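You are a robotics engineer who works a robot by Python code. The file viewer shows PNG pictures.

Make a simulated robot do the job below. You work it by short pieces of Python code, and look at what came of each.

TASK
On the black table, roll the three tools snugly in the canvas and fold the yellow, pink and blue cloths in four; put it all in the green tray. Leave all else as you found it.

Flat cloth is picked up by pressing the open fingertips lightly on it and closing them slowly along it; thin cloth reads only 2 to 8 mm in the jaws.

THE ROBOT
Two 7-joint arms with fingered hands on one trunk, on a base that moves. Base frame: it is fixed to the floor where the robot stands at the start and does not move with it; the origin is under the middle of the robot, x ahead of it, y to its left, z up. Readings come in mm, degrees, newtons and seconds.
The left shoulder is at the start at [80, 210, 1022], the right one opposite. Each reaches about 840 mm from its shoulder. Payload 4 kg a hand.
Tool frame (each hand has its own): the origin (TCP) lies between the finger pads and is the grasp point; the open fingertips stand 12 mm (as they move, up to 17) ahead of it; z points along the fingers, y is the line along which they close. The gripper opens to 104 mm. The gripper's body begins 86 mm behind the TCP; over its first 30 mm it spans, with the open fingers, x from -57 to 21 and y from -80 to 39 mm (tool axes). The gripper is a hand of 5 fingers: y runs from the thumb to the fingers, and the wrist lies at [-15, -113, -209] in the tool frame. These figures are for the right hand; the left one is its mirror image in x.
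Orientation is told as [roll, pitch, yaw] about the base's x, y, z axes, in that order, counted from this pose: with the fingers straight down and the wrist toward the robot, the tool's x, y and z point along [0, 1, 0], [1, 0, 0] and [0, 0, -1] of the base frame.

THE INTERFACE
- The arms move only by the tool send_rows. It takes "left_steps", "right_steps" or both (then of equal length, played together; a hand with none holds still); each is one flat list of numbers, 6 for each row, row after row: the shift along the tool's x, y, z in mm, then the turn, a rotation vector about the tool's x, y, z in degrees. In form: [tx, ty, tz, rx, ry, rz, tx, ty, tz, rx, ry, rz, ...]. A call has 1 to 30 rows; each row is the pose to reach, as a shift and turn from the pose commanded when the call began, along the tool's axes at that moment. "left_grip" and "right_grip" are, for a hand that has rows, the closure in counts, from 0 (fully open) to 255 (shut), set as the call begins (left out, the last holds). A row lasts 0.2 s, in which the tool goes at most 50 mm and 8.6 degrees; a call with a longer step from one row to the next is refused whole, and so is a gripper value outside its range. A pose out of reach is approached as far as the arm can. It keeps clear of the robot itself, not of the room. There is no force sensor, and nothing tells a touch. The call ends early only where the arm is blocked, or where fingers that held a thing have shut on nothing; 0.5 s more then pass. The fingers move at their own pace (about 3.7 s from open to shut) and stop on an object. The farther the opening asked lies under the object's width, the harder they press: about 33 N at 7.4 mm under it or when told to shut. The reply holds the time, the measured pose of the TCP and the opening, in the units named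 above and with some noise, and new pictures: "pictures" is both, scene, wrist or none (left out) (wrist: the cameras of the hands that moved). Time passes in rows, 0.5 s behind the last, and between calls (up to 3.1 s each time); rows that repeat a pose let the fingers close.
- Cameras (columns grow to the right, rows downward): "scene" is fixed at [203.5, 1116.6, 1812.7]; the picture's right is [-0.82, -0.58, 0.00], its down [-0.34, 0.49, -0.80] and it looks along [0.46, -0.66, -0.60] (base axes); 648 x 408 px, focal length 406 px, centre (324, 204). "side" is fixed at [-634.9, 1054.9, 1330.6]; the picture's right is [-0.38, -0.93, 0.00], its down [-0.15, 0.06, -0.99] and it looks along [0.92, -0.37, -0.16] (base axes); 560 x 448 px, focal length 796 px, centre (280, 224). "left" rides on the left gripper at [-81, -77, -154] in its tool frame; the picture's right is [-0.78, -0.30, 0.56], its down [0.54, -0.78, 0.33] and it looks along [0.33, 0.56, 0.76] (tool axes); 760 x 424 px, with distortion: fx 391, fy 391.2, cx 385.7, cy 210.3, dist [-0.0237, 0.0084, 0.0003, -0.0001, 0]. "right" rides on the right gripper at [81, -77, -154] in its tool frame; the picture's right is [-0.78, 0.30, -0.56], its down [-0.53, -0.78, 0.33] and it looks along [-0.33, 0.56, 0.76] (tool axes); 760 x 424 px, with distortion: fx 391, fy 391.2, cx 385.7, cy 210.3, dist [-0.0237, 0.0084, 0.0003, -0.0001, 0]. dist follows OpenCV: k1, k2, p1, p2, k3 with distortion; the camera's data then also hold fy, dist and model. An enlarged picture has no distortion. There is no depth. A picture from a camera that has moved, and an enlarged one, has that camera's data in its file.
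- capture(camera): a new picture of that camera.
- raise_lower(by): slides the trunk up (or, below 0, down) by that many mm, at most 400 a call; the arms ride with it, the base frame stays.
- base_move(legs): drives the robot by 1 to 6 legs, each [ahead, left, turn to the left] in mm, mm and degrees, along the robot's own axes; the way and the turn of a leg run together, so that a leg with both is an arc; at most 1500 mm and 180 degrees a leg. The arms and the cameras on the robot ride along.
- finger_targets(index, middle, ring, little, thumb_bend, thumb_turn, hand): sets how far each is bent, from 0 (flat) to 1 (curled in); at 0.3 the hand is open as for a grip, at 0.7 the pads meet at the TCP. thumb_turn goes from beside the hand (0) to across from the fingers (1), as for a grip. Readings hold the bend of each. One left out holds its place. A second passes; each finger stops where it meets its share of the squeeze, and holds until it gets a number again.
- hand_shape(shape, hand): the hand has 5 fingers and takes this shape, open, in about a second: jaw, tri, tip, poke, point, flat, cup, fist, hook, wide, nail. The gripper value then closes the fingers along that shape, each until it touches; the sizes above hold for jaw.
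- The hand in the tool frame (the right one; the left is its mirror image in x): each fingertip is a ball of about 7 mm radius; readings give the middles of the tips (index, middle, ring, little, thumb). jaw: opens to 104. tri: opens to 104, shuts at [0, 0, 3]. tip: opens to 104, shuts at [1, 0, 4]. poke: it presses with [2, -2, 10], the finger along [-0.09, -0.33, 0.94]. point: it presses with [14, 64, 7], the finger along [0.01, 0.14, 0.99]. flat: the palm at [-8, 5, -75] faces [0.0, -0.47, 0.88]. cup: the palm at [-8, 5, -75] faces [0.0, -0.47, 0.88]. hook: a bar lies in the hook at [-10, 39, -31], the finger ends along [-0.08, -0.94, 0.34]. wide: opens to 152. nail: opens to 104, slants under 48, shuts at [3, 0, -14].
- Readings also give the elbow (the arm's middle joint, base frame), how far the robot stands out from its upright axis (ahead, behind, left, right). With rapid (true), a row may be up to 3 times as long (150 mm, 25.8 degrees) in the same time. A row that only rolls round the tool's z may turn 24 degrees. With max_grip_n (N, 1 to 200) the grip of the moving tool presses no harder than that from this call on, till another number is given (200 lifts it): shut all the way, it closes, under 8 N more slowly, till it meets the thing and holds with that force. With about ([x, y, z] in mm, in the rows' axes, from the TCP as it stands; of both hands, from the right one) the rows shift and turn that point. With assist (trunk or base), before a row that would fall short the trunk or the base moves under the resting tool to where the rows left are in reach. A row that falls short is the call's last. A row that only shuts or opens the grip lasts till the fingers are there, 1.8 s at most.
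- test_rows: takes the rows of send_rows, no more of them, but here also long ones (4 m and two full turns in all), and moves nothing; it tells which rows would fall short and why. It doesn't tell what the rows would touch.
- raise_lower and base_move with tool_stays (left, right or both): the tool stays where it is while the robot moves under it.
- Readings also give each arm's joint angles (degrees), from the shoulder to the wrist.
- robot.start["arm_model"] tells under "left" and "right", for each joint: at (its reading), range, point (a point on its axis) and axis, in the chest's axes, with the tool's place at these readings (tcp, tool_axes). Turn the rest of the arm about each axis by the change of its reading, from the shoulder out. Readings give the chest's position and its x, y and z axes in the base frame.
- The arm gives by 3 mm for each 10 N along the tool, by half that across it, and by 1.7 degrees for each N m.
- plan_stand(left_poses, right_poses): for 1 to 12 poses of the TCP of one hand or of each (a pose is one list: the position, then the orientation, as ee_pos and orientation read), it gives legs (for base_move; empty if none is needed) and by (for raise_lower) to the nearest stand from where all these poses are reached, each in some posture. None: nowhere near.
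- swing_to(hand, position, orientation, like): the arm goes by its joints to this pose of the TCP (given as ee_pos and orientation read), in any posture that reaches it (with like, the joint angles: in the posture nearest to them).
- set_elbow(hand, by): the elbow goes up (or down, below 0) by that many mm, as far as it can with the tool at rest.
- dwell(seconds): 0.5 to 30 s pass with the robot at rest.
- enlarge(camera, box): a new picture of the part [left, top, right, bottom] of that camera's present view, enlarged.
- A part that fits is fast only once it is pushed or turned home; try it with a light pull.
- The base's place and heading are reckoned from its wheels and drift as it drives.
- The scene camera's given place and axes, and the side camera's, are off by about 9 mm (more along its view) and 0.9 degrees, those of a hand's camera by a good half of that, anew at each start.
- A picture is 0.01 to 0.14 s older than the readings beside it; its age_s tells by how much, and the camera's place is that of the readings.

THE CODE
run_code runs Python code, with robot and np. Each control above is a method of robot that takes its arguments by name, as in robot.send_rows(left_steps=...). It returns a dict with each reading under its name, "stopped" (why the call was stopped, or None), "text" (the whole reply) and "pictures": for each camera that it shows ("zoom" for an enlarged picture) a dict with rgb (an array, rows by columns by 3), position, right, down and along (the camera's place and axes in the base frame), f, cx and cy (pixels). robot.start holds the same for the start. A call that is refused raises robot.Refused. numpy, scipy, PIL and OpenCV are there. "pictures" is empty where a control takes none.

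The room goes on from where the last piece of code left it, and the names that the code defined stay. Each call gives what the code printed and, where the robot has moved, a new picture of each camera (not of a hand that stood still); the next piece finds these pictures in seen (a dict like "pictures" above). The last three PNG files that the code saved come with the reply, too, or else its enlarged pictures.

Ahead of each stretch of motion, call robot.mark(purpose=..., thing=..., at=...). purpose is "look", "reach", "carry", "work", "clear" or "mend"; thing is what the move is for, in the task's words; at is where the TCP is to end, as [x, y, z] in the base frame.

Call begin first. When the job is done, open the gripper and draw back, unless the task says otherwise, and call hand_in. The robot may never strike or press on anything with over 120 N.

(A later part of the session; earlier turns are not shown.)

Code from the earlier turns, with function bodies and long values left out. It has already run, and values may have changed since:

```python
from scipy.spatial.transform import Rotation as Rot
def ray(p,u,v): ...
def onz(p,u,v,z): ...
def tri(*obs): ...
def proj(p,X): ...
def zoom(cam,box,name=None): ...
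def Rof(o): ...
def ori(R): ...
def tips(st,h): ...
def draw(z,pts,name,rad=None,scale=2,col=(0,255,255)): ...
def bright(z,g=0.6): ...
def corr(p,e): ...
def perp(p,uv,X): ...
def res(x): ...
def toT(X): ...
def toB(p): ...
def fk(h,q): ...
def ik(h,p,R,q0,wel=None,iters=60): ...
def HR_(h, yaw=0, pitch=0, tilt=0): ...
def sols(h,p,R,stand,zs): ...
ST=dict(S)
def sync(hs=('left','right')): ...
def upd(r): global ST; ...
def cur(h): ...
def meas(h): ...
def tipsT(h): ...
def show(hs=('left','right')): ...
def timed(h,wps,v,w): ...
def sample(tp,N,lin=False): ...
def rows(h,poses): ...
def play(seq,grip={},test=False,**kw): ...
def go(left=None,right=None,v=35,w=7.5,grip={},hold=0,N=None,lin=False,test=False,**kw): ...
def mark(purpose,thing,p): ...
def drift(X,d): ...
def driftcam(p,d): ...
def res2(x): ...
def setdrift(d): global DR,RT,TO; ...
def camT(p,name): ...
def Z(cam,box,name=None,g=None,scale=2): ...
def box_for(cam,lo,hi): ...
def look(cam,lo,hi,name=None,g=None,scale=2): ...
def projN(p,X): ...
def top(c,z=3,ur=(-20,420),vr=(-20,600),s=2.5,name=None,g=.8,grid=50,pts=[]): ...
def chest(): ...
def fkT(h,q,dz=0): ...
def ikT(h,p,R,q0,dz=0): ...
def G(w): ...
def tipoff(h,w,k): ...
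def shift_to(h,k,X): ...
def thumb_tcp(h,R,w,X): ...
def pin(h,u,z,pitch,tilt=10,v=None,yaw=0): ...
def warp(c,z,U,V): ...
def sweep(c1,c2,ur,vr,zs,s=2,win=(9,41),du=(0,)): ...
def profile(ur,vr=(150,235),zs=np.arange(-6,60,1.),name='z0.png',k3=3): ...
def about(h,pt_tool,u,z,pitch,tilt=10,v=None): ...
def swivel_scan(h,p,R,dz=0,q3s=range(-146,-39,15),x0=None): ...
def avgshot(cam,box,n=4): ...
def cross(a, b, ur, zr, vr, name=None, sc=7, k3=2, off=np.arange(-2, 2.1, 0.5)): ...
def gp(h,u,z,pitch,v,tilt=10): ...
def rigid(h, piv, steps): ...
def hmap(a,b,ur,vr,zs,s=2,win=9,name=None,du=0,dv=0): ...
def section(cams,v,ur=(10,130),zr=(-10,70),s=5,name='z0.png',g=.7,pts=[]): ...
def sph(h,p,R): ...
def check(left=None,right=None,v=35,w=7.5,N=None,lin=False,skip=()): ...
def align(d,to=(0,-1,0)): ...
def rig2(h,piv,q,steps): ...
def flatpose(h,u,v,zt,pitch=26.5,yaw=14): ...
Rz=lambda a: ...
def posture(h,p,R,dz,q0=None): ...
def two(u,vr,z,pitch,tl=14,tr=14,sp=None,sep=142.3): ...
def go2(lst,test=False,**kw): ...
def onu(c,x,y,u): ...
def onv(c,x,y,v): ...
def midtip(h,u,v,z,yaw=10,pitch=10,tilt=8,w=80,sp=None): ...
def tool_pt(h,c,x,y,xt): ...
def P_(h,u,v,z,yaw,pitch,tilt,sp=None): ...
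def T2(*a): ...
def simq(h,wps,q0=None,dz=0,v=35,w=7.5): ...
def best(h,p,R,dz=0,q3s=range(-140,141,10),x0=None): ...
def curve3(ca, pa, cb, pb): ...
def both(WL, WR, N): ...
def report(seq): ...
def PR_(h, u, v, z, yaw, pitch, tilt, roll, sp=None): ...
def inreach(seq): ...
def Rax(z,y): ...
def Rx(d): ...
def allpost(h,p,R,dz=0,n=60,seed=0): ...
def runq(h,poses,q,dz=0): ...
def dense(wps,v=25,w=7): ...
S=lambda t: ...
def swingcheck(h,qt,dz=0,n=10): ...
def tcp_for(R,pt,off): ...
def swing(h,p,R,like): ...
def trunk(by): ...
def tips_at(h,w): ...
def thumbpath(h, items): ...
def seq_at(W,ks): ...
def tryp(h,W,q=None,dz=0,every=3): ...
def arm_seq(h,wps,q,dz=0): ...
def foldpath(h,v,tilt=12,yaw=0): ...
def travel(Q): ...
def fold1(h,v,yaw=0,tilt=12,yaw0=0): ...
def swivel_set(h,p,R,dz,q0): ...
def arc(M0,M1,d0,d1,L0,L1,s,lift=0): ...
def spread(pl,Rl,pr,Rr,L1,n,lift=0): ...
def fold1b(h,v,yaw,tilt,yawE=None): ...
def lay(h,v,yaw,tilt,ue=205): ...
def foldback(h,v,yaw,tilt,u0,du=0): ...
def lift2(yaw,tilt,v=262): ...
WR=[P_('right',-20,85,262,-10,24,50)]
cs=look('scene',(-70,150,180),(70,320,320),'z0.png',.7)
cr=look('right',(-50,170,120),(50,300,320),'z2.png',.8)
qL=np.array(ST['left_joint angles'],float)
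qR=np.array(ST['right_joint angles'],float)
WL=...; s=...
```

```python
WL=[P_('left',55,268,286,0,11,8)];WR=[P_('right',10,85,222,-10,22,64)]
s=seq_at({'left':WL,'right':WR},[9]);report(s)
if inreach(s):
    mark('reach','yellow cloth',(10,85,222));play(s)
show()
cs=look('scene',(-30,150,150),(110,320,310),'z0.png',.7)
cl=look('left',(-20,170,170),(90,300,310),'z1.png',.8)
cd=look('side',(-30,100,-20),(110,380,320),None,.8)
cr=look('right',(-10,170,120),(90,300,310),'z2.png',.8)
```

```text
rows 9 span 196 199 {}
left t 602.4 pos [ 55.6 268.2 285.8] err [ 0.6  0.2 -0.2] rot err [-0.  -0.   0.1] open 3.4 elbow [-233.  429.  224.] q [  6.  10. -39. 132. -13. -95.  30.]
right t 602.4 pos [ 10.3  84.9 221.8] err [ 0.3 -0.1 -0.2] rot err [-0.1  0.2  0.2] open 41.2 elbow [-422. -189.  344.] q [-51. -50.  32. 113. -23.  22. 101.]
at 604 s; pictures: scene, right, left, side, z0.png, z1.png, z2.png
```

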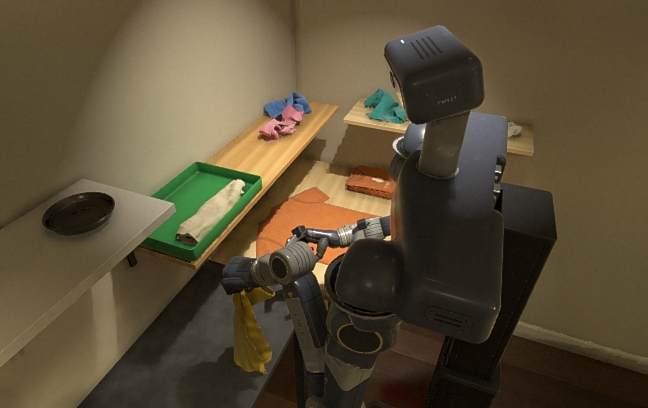

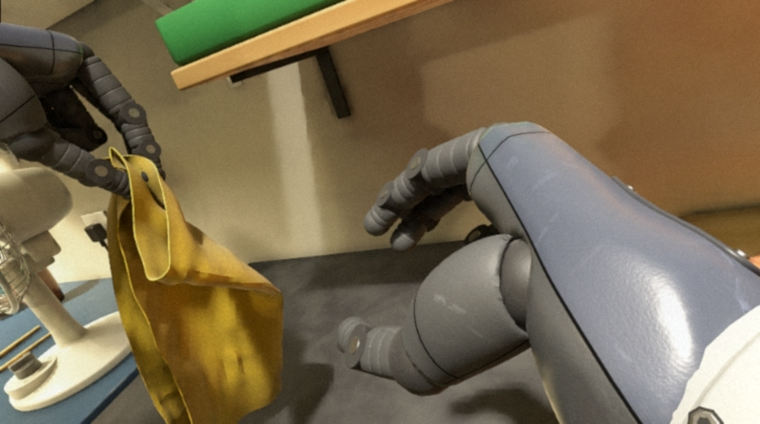

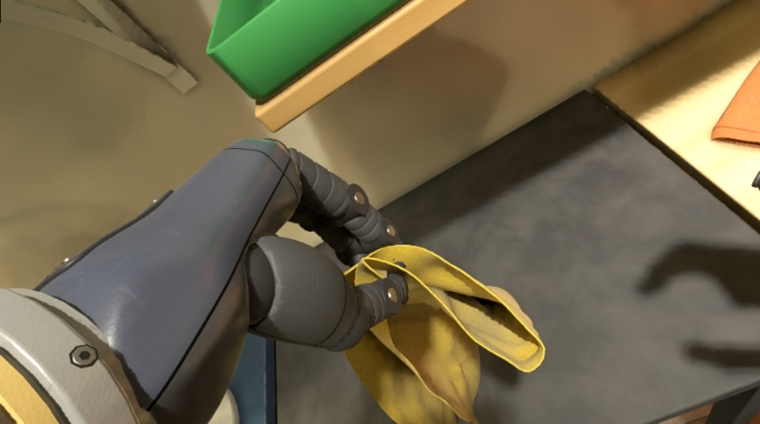

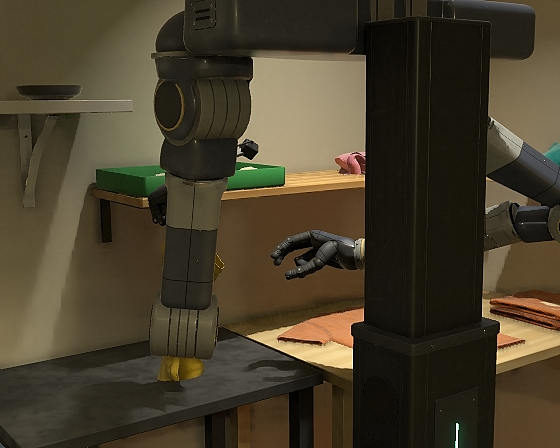

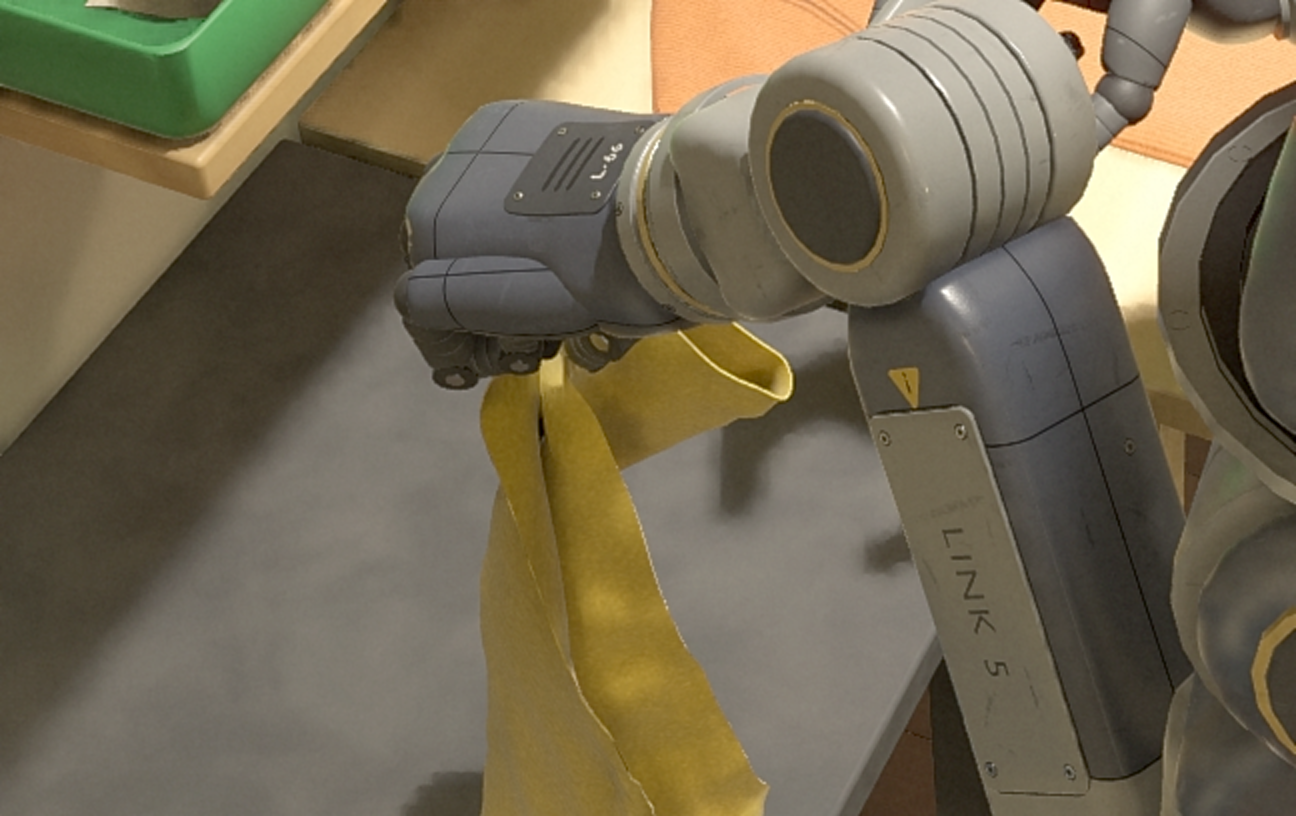

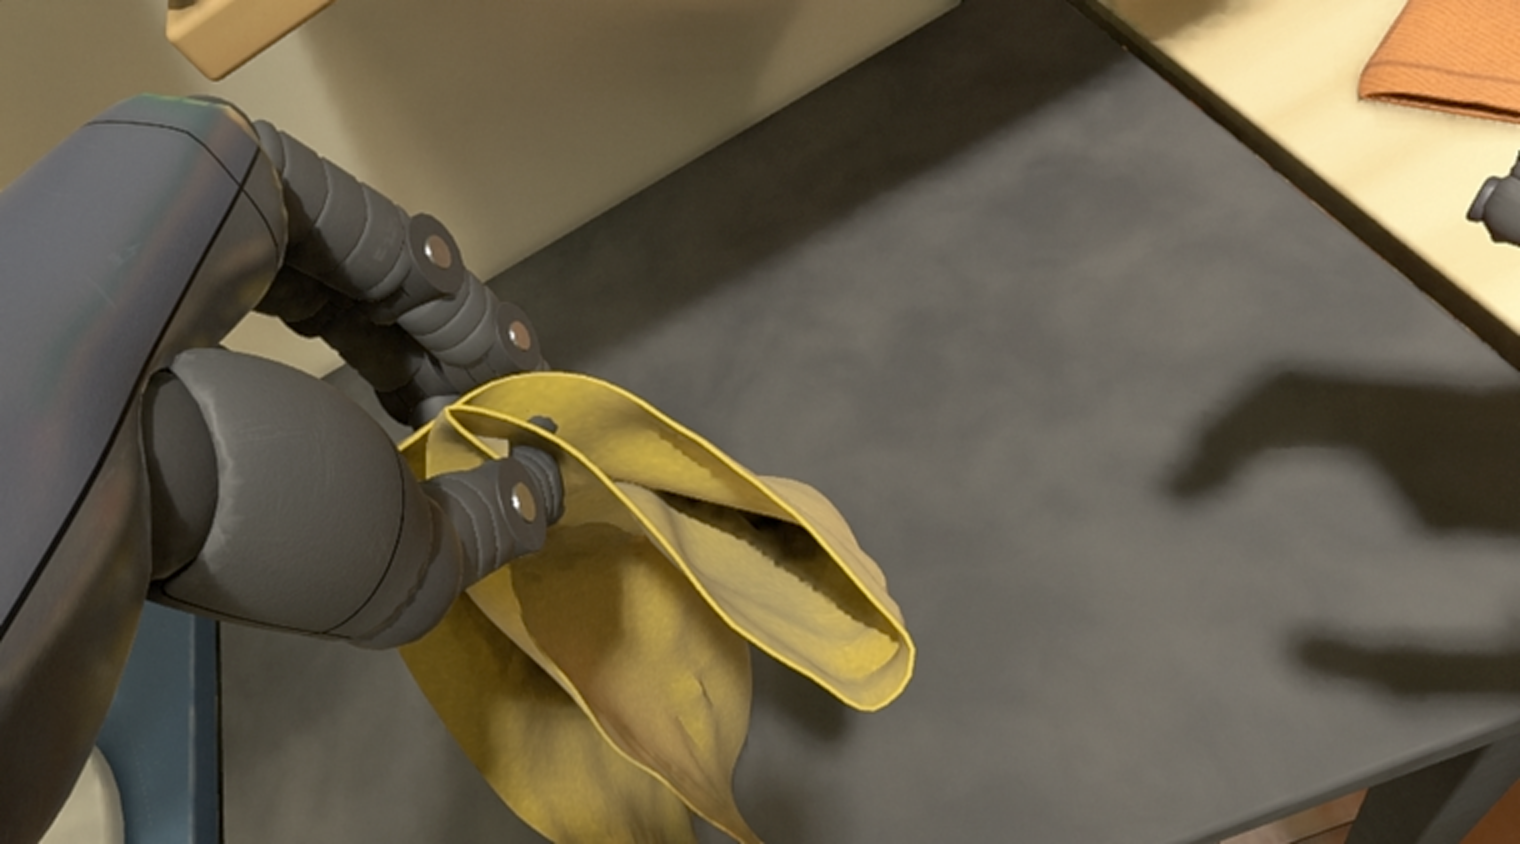

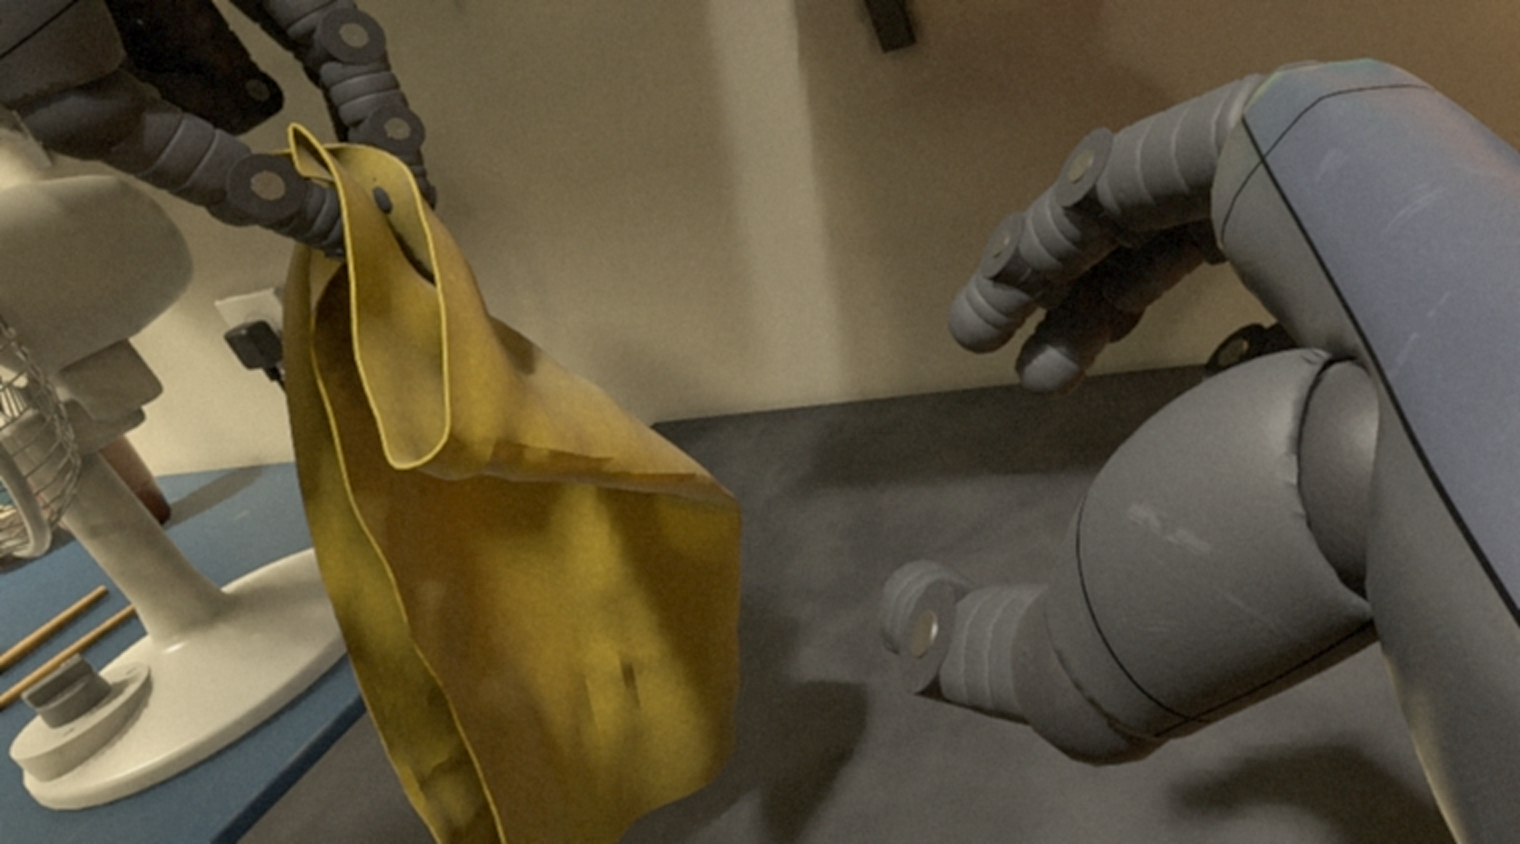

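```python
near_l=[(452,408),(520,425),(600,470),(680,555),(735,625),(800,670),(850,705),(875,710),(905,685)]
far_l=[(460,400),(520,373),(600,378),(700,440),(800,520),(870,595),(912,650),(905,685)]
near_r=[(300,130),(335,175),(350,260),(357,350),(378,420),(395,462),(415,467)]
far_r=[(340,145),(400,165),(425,230),(440,310),(448,400),(438,450),(415,467)]
A=np.array(curve3(cr,near_r,cl,near_l));B=np.array(curve3(cr,far_r,cl,far_l));print(A);print(B)
print('apex',T2((cr,410,467),(cl,895,697),(cs,788,395)))
print('fold',np.array(curve3(cr,[(450,478),(500,478),(570,480),(650,490)],cs,[(785,402),(740,415),(690,438),(620,470)])))
print('len',np.linalg.norm(np.diff(A[:,:3],axis=0),axis=1).sum(),np.linalg.norm(np.diff(B[:,:3],axis=0),axis=1).sum())
print(tipsT('left'))
```

```text
[[ 53.  265.1 310.4   0.1]
 [ 48.2 255.6 297.8   0.1]
 [ 33.4 246.5 279.3   0.1]
 [ 20.7 243.6 260.6   0.1]
 [ 11.3 236.8 245.8   0. ]
 [  7.2 233.6 236.3   0. ]
 [ 12.2 236.4 231.2   0. ]]
[[ 59.3 263.3 303.5   0. ]
 [ 67.4 257.6 293.1   0.1]
 [ 45.6 233.3 279.2   0. ]
 [ 31.4 224.7 262.7   0. ]
 [ 17.9 220.1 245.2   0.1]
 [  9.4 220.5 236.9   0.1]
 [  5.6 223.4 236.2   1.1]]
apex (array([  4.8, 225.7, 235.7]), [0.3, 0.9, 1.0])
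fold [[ 12.5 227.6 226.8   0. ]
 [ 24.  228.6 217.8   0. ]
 [ 45.8 235.  200.3   0. ]
 [ 67.7 235.  178.7   0.3]]
len 101.97039921879708 112.54326221197617
[[ 62.9 258.4 285. ]
 [ 64.4 276.9 282. ]
 [ 39.  302.7 344.7]
 [ 37.5 315.3 347.9]
 [ 49.4 266.3 282.9]]
at 604 s; pictures: none, as the robot has not moved
```

```python
qL=np.array(ST['left_joint angles'],float);qR=np.array(ST['right_joint angles'],float)
pin=np.array([55,268,286.]);apex=np.array([6,227,235.]);e1=np.array([.58,.27,.77]);e2=np.array([.74,.1,-.67])
def rz(a): return Rot.from_euler('z',a,degrees=True).as_matrix()
for a in (15,22,30):
  for tl in (8,16):
    pl=np.array([50,275,286.])
    WL=[P_('left',*pl,-a,11,tl)]
    m,q,_=arm_seq('left',[cur('left')]+WL,qL);print('L',a,tl,m,q,fkT('left',q,0)[2][3].round(),inreach(seq_at({'left':WL},[6])))
  E1,E2=rz(a)@e1,rz(a)@e2;ap=pl+rz(a)@(apex-pin);t=np.radians(35)
  R=Rax(np.sin(t)*E1+np.cos(t)*E2,-np.cross(E1,E2));p=ap+18*(E1+E2)
  WR=[(p-70*R[:,2],R),(p,R)]
  m,q,_=arm_seq('right',[cur('right')]+WR,qR);print('R',a,p.round(),m,q,fkT('right',q,0)[2][3].round(),fkT('right',q,0)[2][5].round())
  s=seq_at({'left':WL+WL,'right':WR},[9,13]);report(s);print(inreach(s))
```

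```text
L 15 8 (11, np.float64(0.0), 284, 5) [  -1.   12.  -42.  130.  -28. -104.   46.] [-219.  425.  227.] True
L 15 16 (13, np.float64(0.0), 259, 5) [  4.   5. -40. 134. -23. -93.  45.] [-257.  425.  223.] True
R 15 [ 35. 235. 237.] (2, np.float64(0.0), 0, 15) [ 46. -59. -48.  93.  -9.  39.  47.] [-459.  169.  379.] [-207.  230.  227.]
rows 13 span 65 187 {'hands': (50, 12, (11, 11))}
True
L 22 8 (5, np.float64(0.0), 285, 5) [  -4.   15.  -43.  128.  -33. -109.   53.] [-203.  421.  230.] True
L 22 16 (14, np.float64(0.0), 271, 6) [  0.   7. -42. 132. -30. -99.  53.] [-245.  425.  224.] True
R 22 [ 39. 234. 237.] (4, np.float64(0.0), 0, 13) [ 43. -55. -46.  98. -17.  32.  57.] [-460.  152.  362.] [-193.  195.  230.]
rows 13 span 65 188 {'hands': (50, 12, (11, 11))}
True
L 30 8 (2, np.float64(0.0), 286, 15) [ -21.   16.  -29.  124.  -41. -113.   56.] [-202.  398.  230.] True
L 30 16 (9, np.float64(0.0), 278, 6) [  -4.   11.  -43.  129.  -36. -106.   62.] [-223.  423.  226.] True
R 30 [ 45. 233. 237.] (12, np.float64(0.0), 25, 13) [ 34. -47. -44. 101. -16.  23.  64.] [-462.  106.  328.] [-185.  165.  228.]
rows 13 span 65 190 {'hands': (50, 12, (11, 11))}
True
at 604 s; pictures: scene, side
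```

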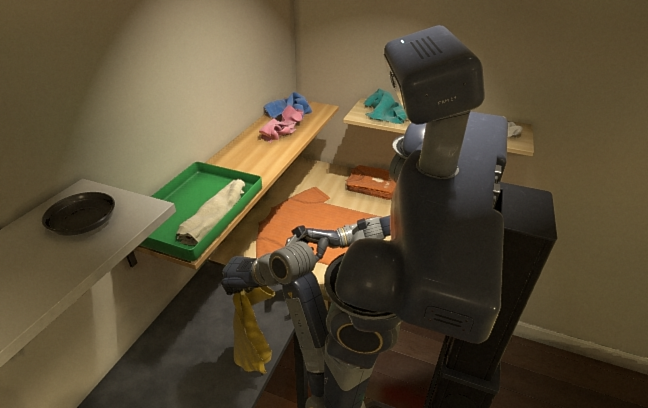

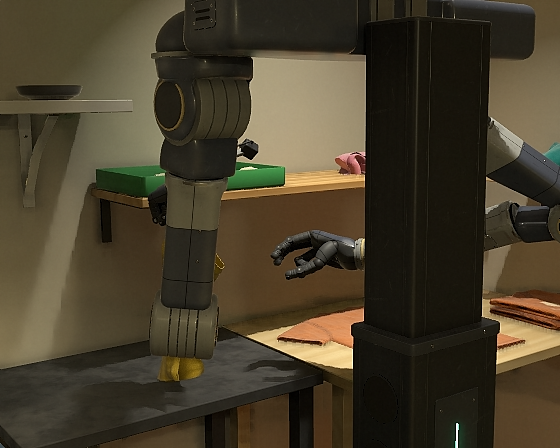

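```python
a=26;pl=np.array([55,262,286.])
WL=[P_('left',*pl,-a,12,10)]
E1,E2=rz(a)@e1,rz(a)@e2;ap=pl+rz(a)@(apex-pin);t=np.radians(35)
Rr=rz(4)@Rax(np.sin(t)*E1+np.cos(t)*E2,-np.cross(E1,E2));p=ap+18*(E1+E2)
WR=[(p-72*Rr[:,2],Rr)]
s=seq_at({'left':WL,'right':WR},[10]);report(s);print(p,ap)
if inreach(s):
    mark('reach','yellow cloth',p);play(s)
show()
cs=look('scene',(-30,150,150),(110,320,310),'z0.png',.7)
cl=look('left',(-10,150,170),(90,300,310),'z1.png',.8)
cd=look('side',(-30,130,170),(110,300,320),None,.8)
cr=look('right',(0,170,160),(90,280,310),'z2.png',.8)
```

```text
rows 10 span 117 190 {'hands': (86, 9, (11, 12))}
[ 47.4 220.1 236.8] [ 28.9 203.7 235. ]
left t 606.9 pos [ 55.1 263.  285.6] err [ 0.1  1.  -0.4] rot err [ 0.2  0.3 -0. ] open 3.4 elbow [-186.  419.  234.] q [  -6.   18.  -46.  125.  -35. -112.   60.]
right t 606.9 pos [ -4.1 170.4 244.6] err [-0.1  0.2 -0.1] rot err [-0.1  0.2 -0.1] open 41.2 elbow [-505.   51.  355.] q [ 16. -53. -27. 111. -13.  27.  70.]
at 608 s; pictures: scene, right, left, side, z0.png, z1.png, z2.png
```

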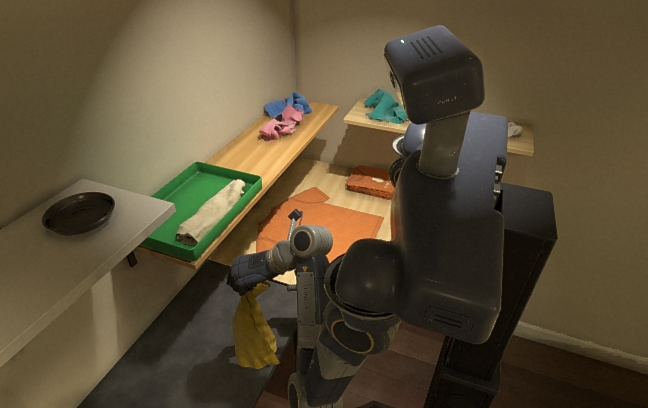

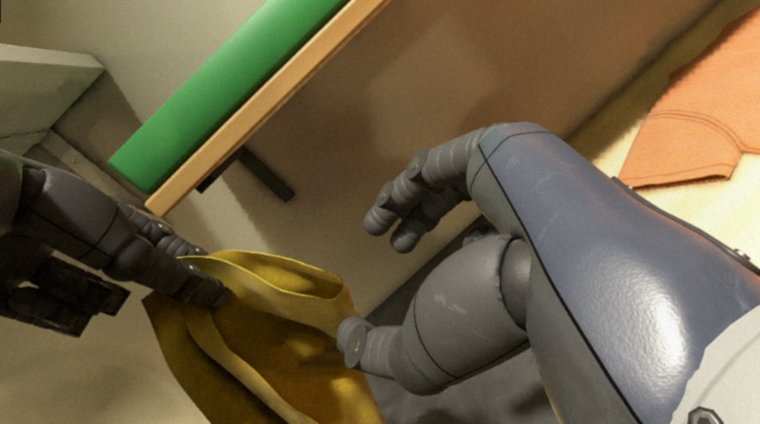

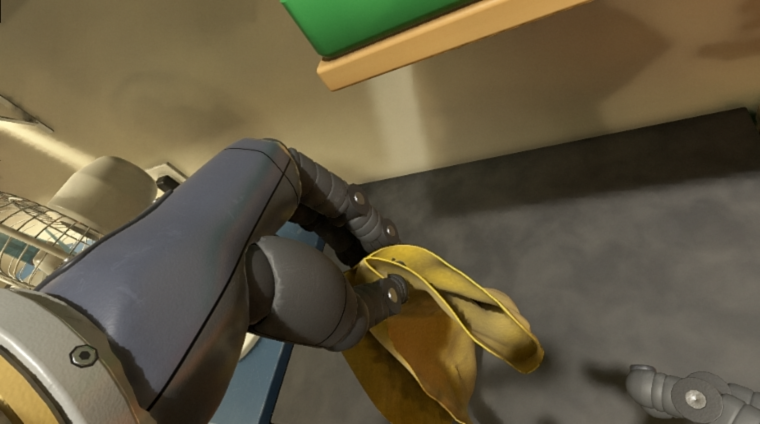

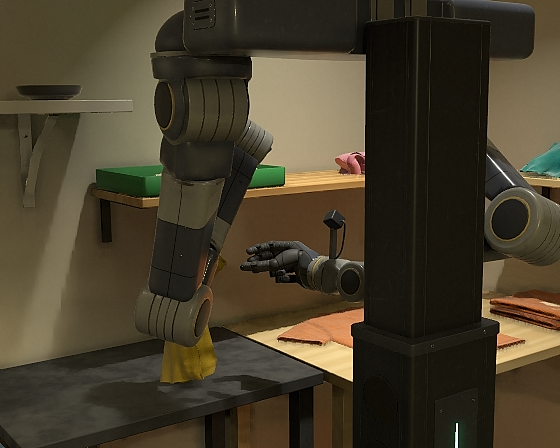

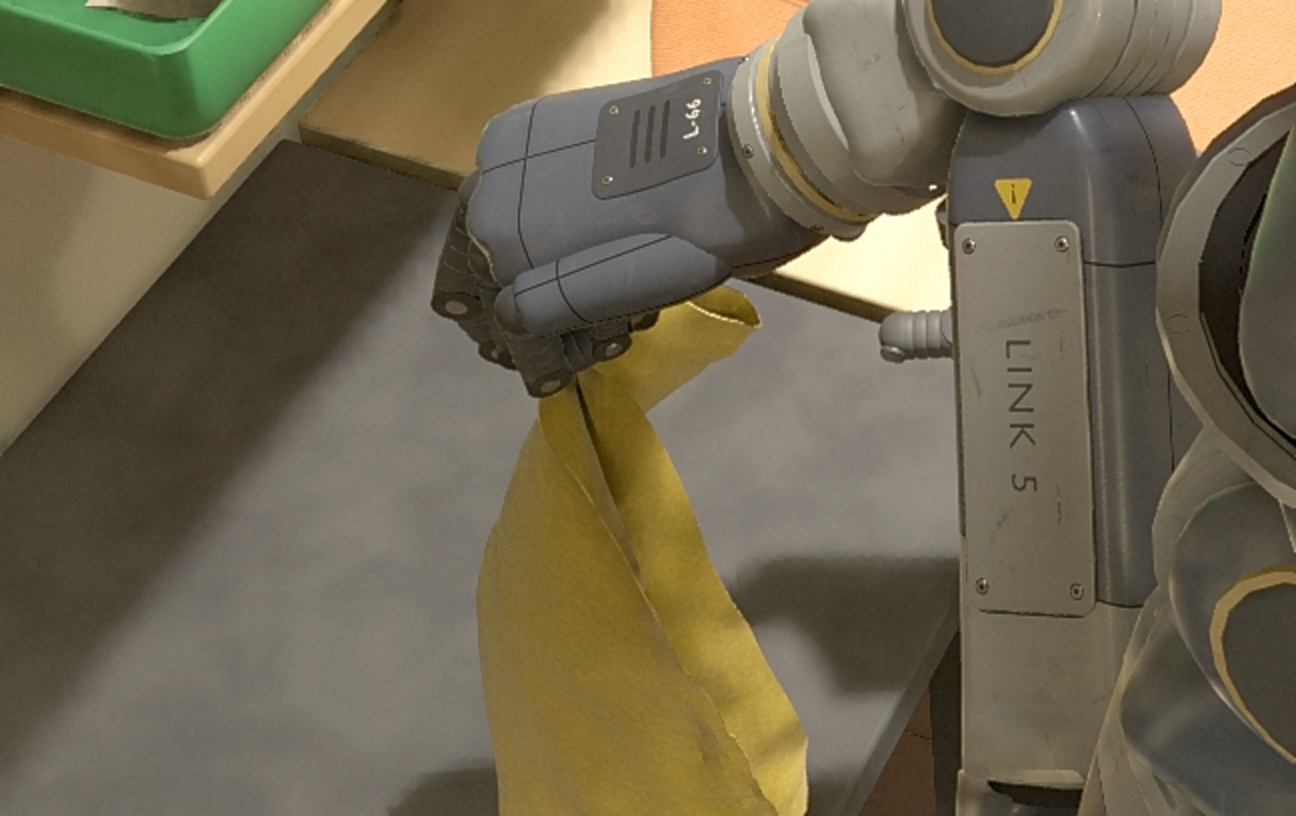

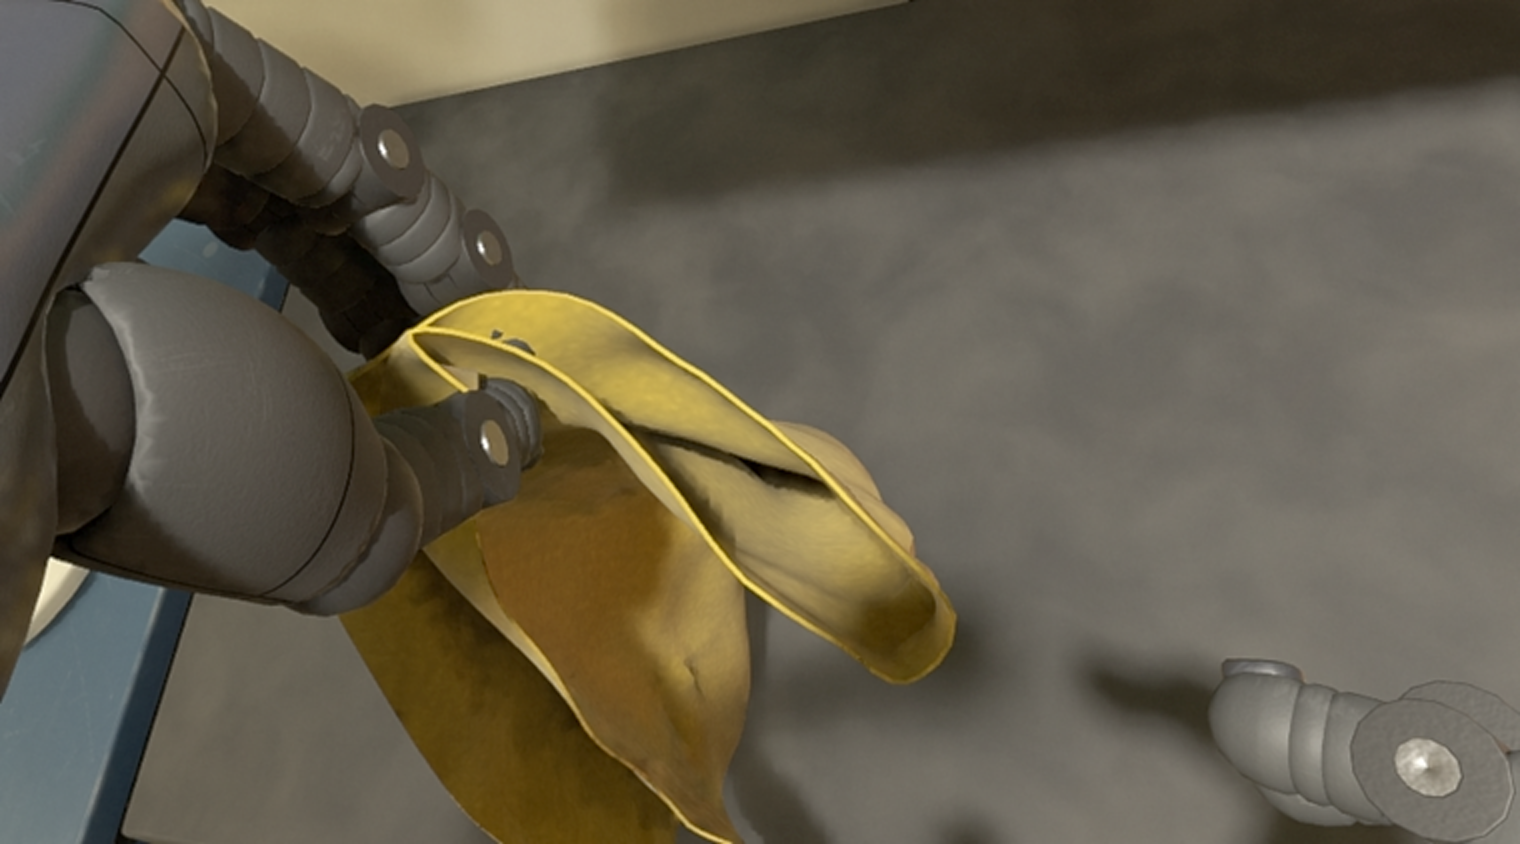

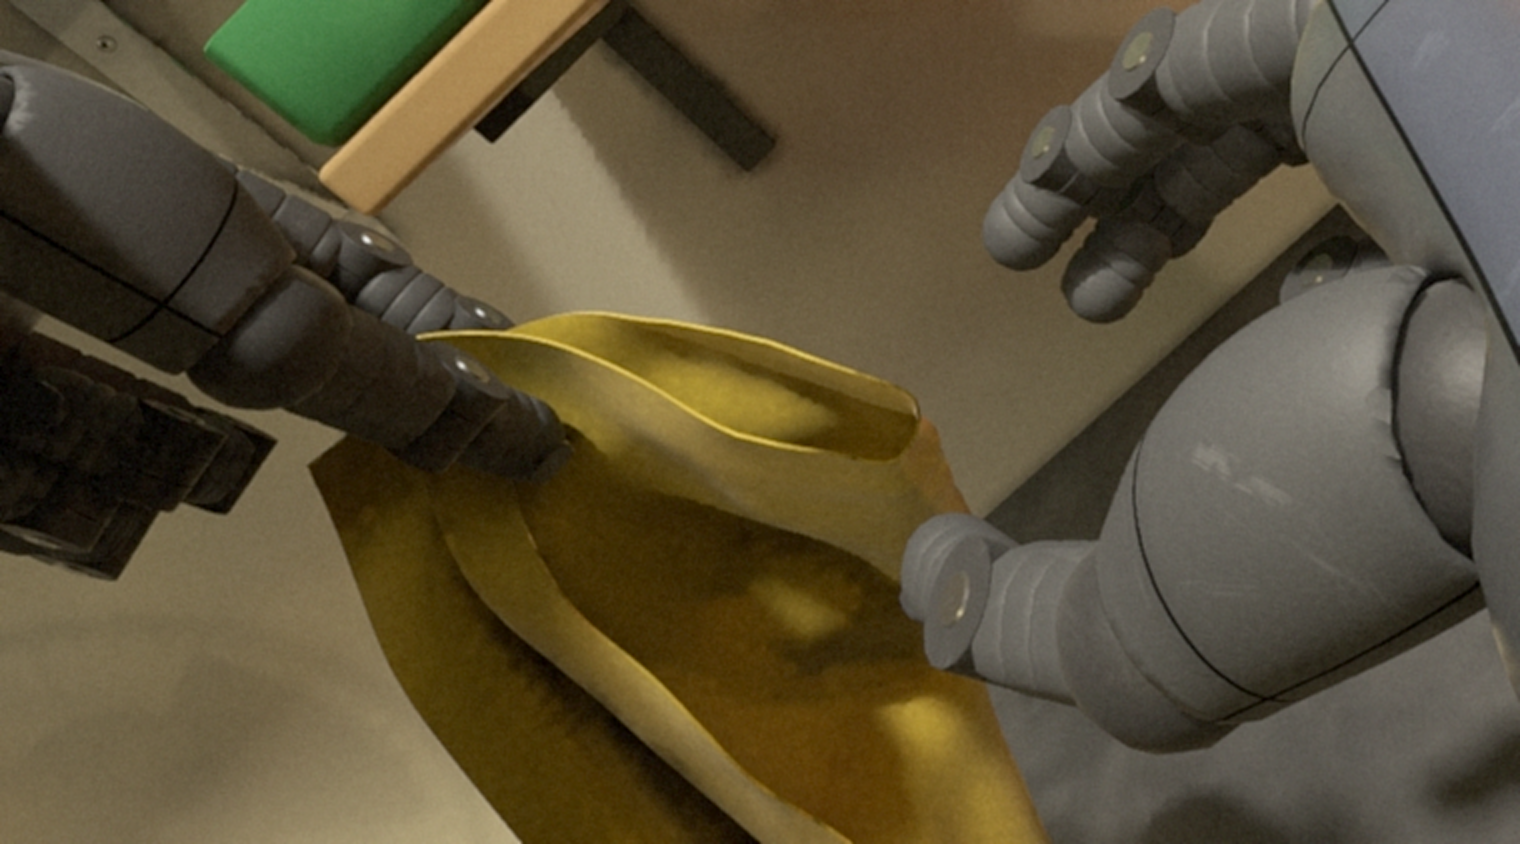

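```python
near_l=[(412,332),(480,340),(560,375),(630,435),(690,515),(745,580),(810,625),(870,665),(900,683),(935,668),(955,625)]
far_l=[(420,325),(500,293),(570,296),(660,348),(760,410),(850,500),(920,568),(950,600),(955,625),(935,668)]
near_r=[(420,337),(530,335),(620,370),(680,405),(735,435),(810,450),(860,458),(895,458),(915,432)]
far_r=[(520,328),(590,313),(680,323),(760,340),(840,367),(900,388),(918,410),(915,432)]
A=np.array(curve3(cr,near_r,cl,near_l));B=np.array(curve3(cr,far_r,cl,far_l));print(A);print(B)
print('apex',T2((cr,912,440),(cl,930,672),(cs,760,322)))
print('fold',np.array(curve3(cs,[(755,325),(735,350),(700,372),(660,400)],cr,[(918,415),(935,430),(950,470),(975,515)])))
print('len',np.linalg.norm(np.diff(A[:,:3],axis=0),axis=1).sum(),np.linalg.norm(np.diff(B[:,:3],axis=0),axis=1).sum())
print(tipsT('right'));print(Rr.round(2))
pr,_=cur('right')
print('tool near',((A[:,:3]-pr)@Rr).round());print('tool far',((B[:,:3]-pr)@Rr).round())
```

```text
[[ 52.5 254.8 310.7   0. ]
 [ 52.4 241.1 296.9   0. ]
 [ 46.  232.4 281.2   0.1]
 [ 39.  227.1 270.    0. ]
 [ 34.8 223.1 259.6   0.1]
 [ 30.5 214.2 248.8   0. ]
 [ 27.7 208.1 242.    0. ]
 [ 27.8 203.9 237.1   0.1]
 [ 32.6 199.1 236.2   0.1]]
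[[ 66.3 248.1 297.4   0. ]
 [ 63.4 234.9 290.3   0.1]
 [ 59.1 222.9 277.1   0.1]
 [ 51.8 212.2 265.1   0.1]
 [ 43.5 202.7 252.3   0. ]
 [ 38.7 196.7 242.5   0.2]
 [ 40.9 198.1 235.5   0. ]
 [ 32.6 199.1 236.1   0. ]]
apex (array([ 28.5, 200.6, 236.2]), [1.5, 1.0, 1.8])
fold [[ 30.9 198.2 229.1   0. ]
 [ 36.8 203.  219.    0. ]
 [ 48.2 208.4 208.6   0. ]
 [ 61.5 215.  197.    1.1]]
len 102.13835718328048 97.5500236894994
[[ 18.1 155.3 256.6]
 [ 17.5 152.9 239.2]
 [-47.6 133.1 225.3]
 [-53.3 126.8 214.1]
 [-21.7 192.7 240.7]]
[[-0.   0.7  0.7]
 [ 0.2 -0.7  0.7]
 [ 1.   0.1 -0.1]]
tool near [[ 79. -10.  92.]
 [ 63.  -3.  84.]
 [ 46.  -3.  75.]
 [ 34.  -6.  67.]
 [ 23.  -8.  63.]
 [ 11.  -6.  55.]
 [  3.  -5.  49.]
 [ -2.  -2.  47.]
 [ -4.   4.  47.]]
tool far [[64.  2. 98.]
 [55.  8. 88.]
 [40. 12. 78.]
 [26. 13. 67.]
 [12. 12. 56.]
 [ 2. 11. 49.]
 [-5. 11. 52.]
 [-4.  4. 47.]]
at 608 s; pictures: none, as the robot has not moved
```

```python
pr,_=cur('right');p=pr+Rr@np.array([0,4,76.])
s=seq_at({'right':[(pr+Rr@np.array([0,3,42.]),Rr),(p,Rr)]},[2,5])
if inreach(s):
    mark('reach','yellow cloth',p);play(s,{'right':G(36)})
    play({'right':[cur('right')]},{'right':255},max_grip_n=20)
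show();print(tipsT('right'))
cs=look('scene',(-30,150,150),(110,320,310),'z0.png',.7)
cl=look('left',(-10,150,170),(90,300,310),'z1.png',.8)
cr=look('right',(10,180,190),(80,280,310),'z2.png',.8)
```

```text
left t 612.2 pos [ 55.2 262.8 286.1] err [0.2 0.8 0.1] rot err [ 0.2  0.3 -0. ] open 3.4 elbow [-185.  419.  234.] q [  -6.   18.  -46.  124.  -35. -112.   60.]
right t 612.2 pos [ 53.3 220.1 237.3] err [0.2 0.1 0.4] rot err [-0.1  0.2 -0.1] open 0.0 elbow [-456.   73.  307.] q [ 27. -41. -42. 103.   3.  20.  50.]
[[ 57.7 223.2 248.6]
 [ 61.2 219.9 228.8]
 [  5.2 178.3 218.7]
 [  0.7 172.4 208.5]
 [ 48.6 231.  236.2]]
at 614 s; pictures: scene, right, side, z0.png, z1.png, z2.png
```

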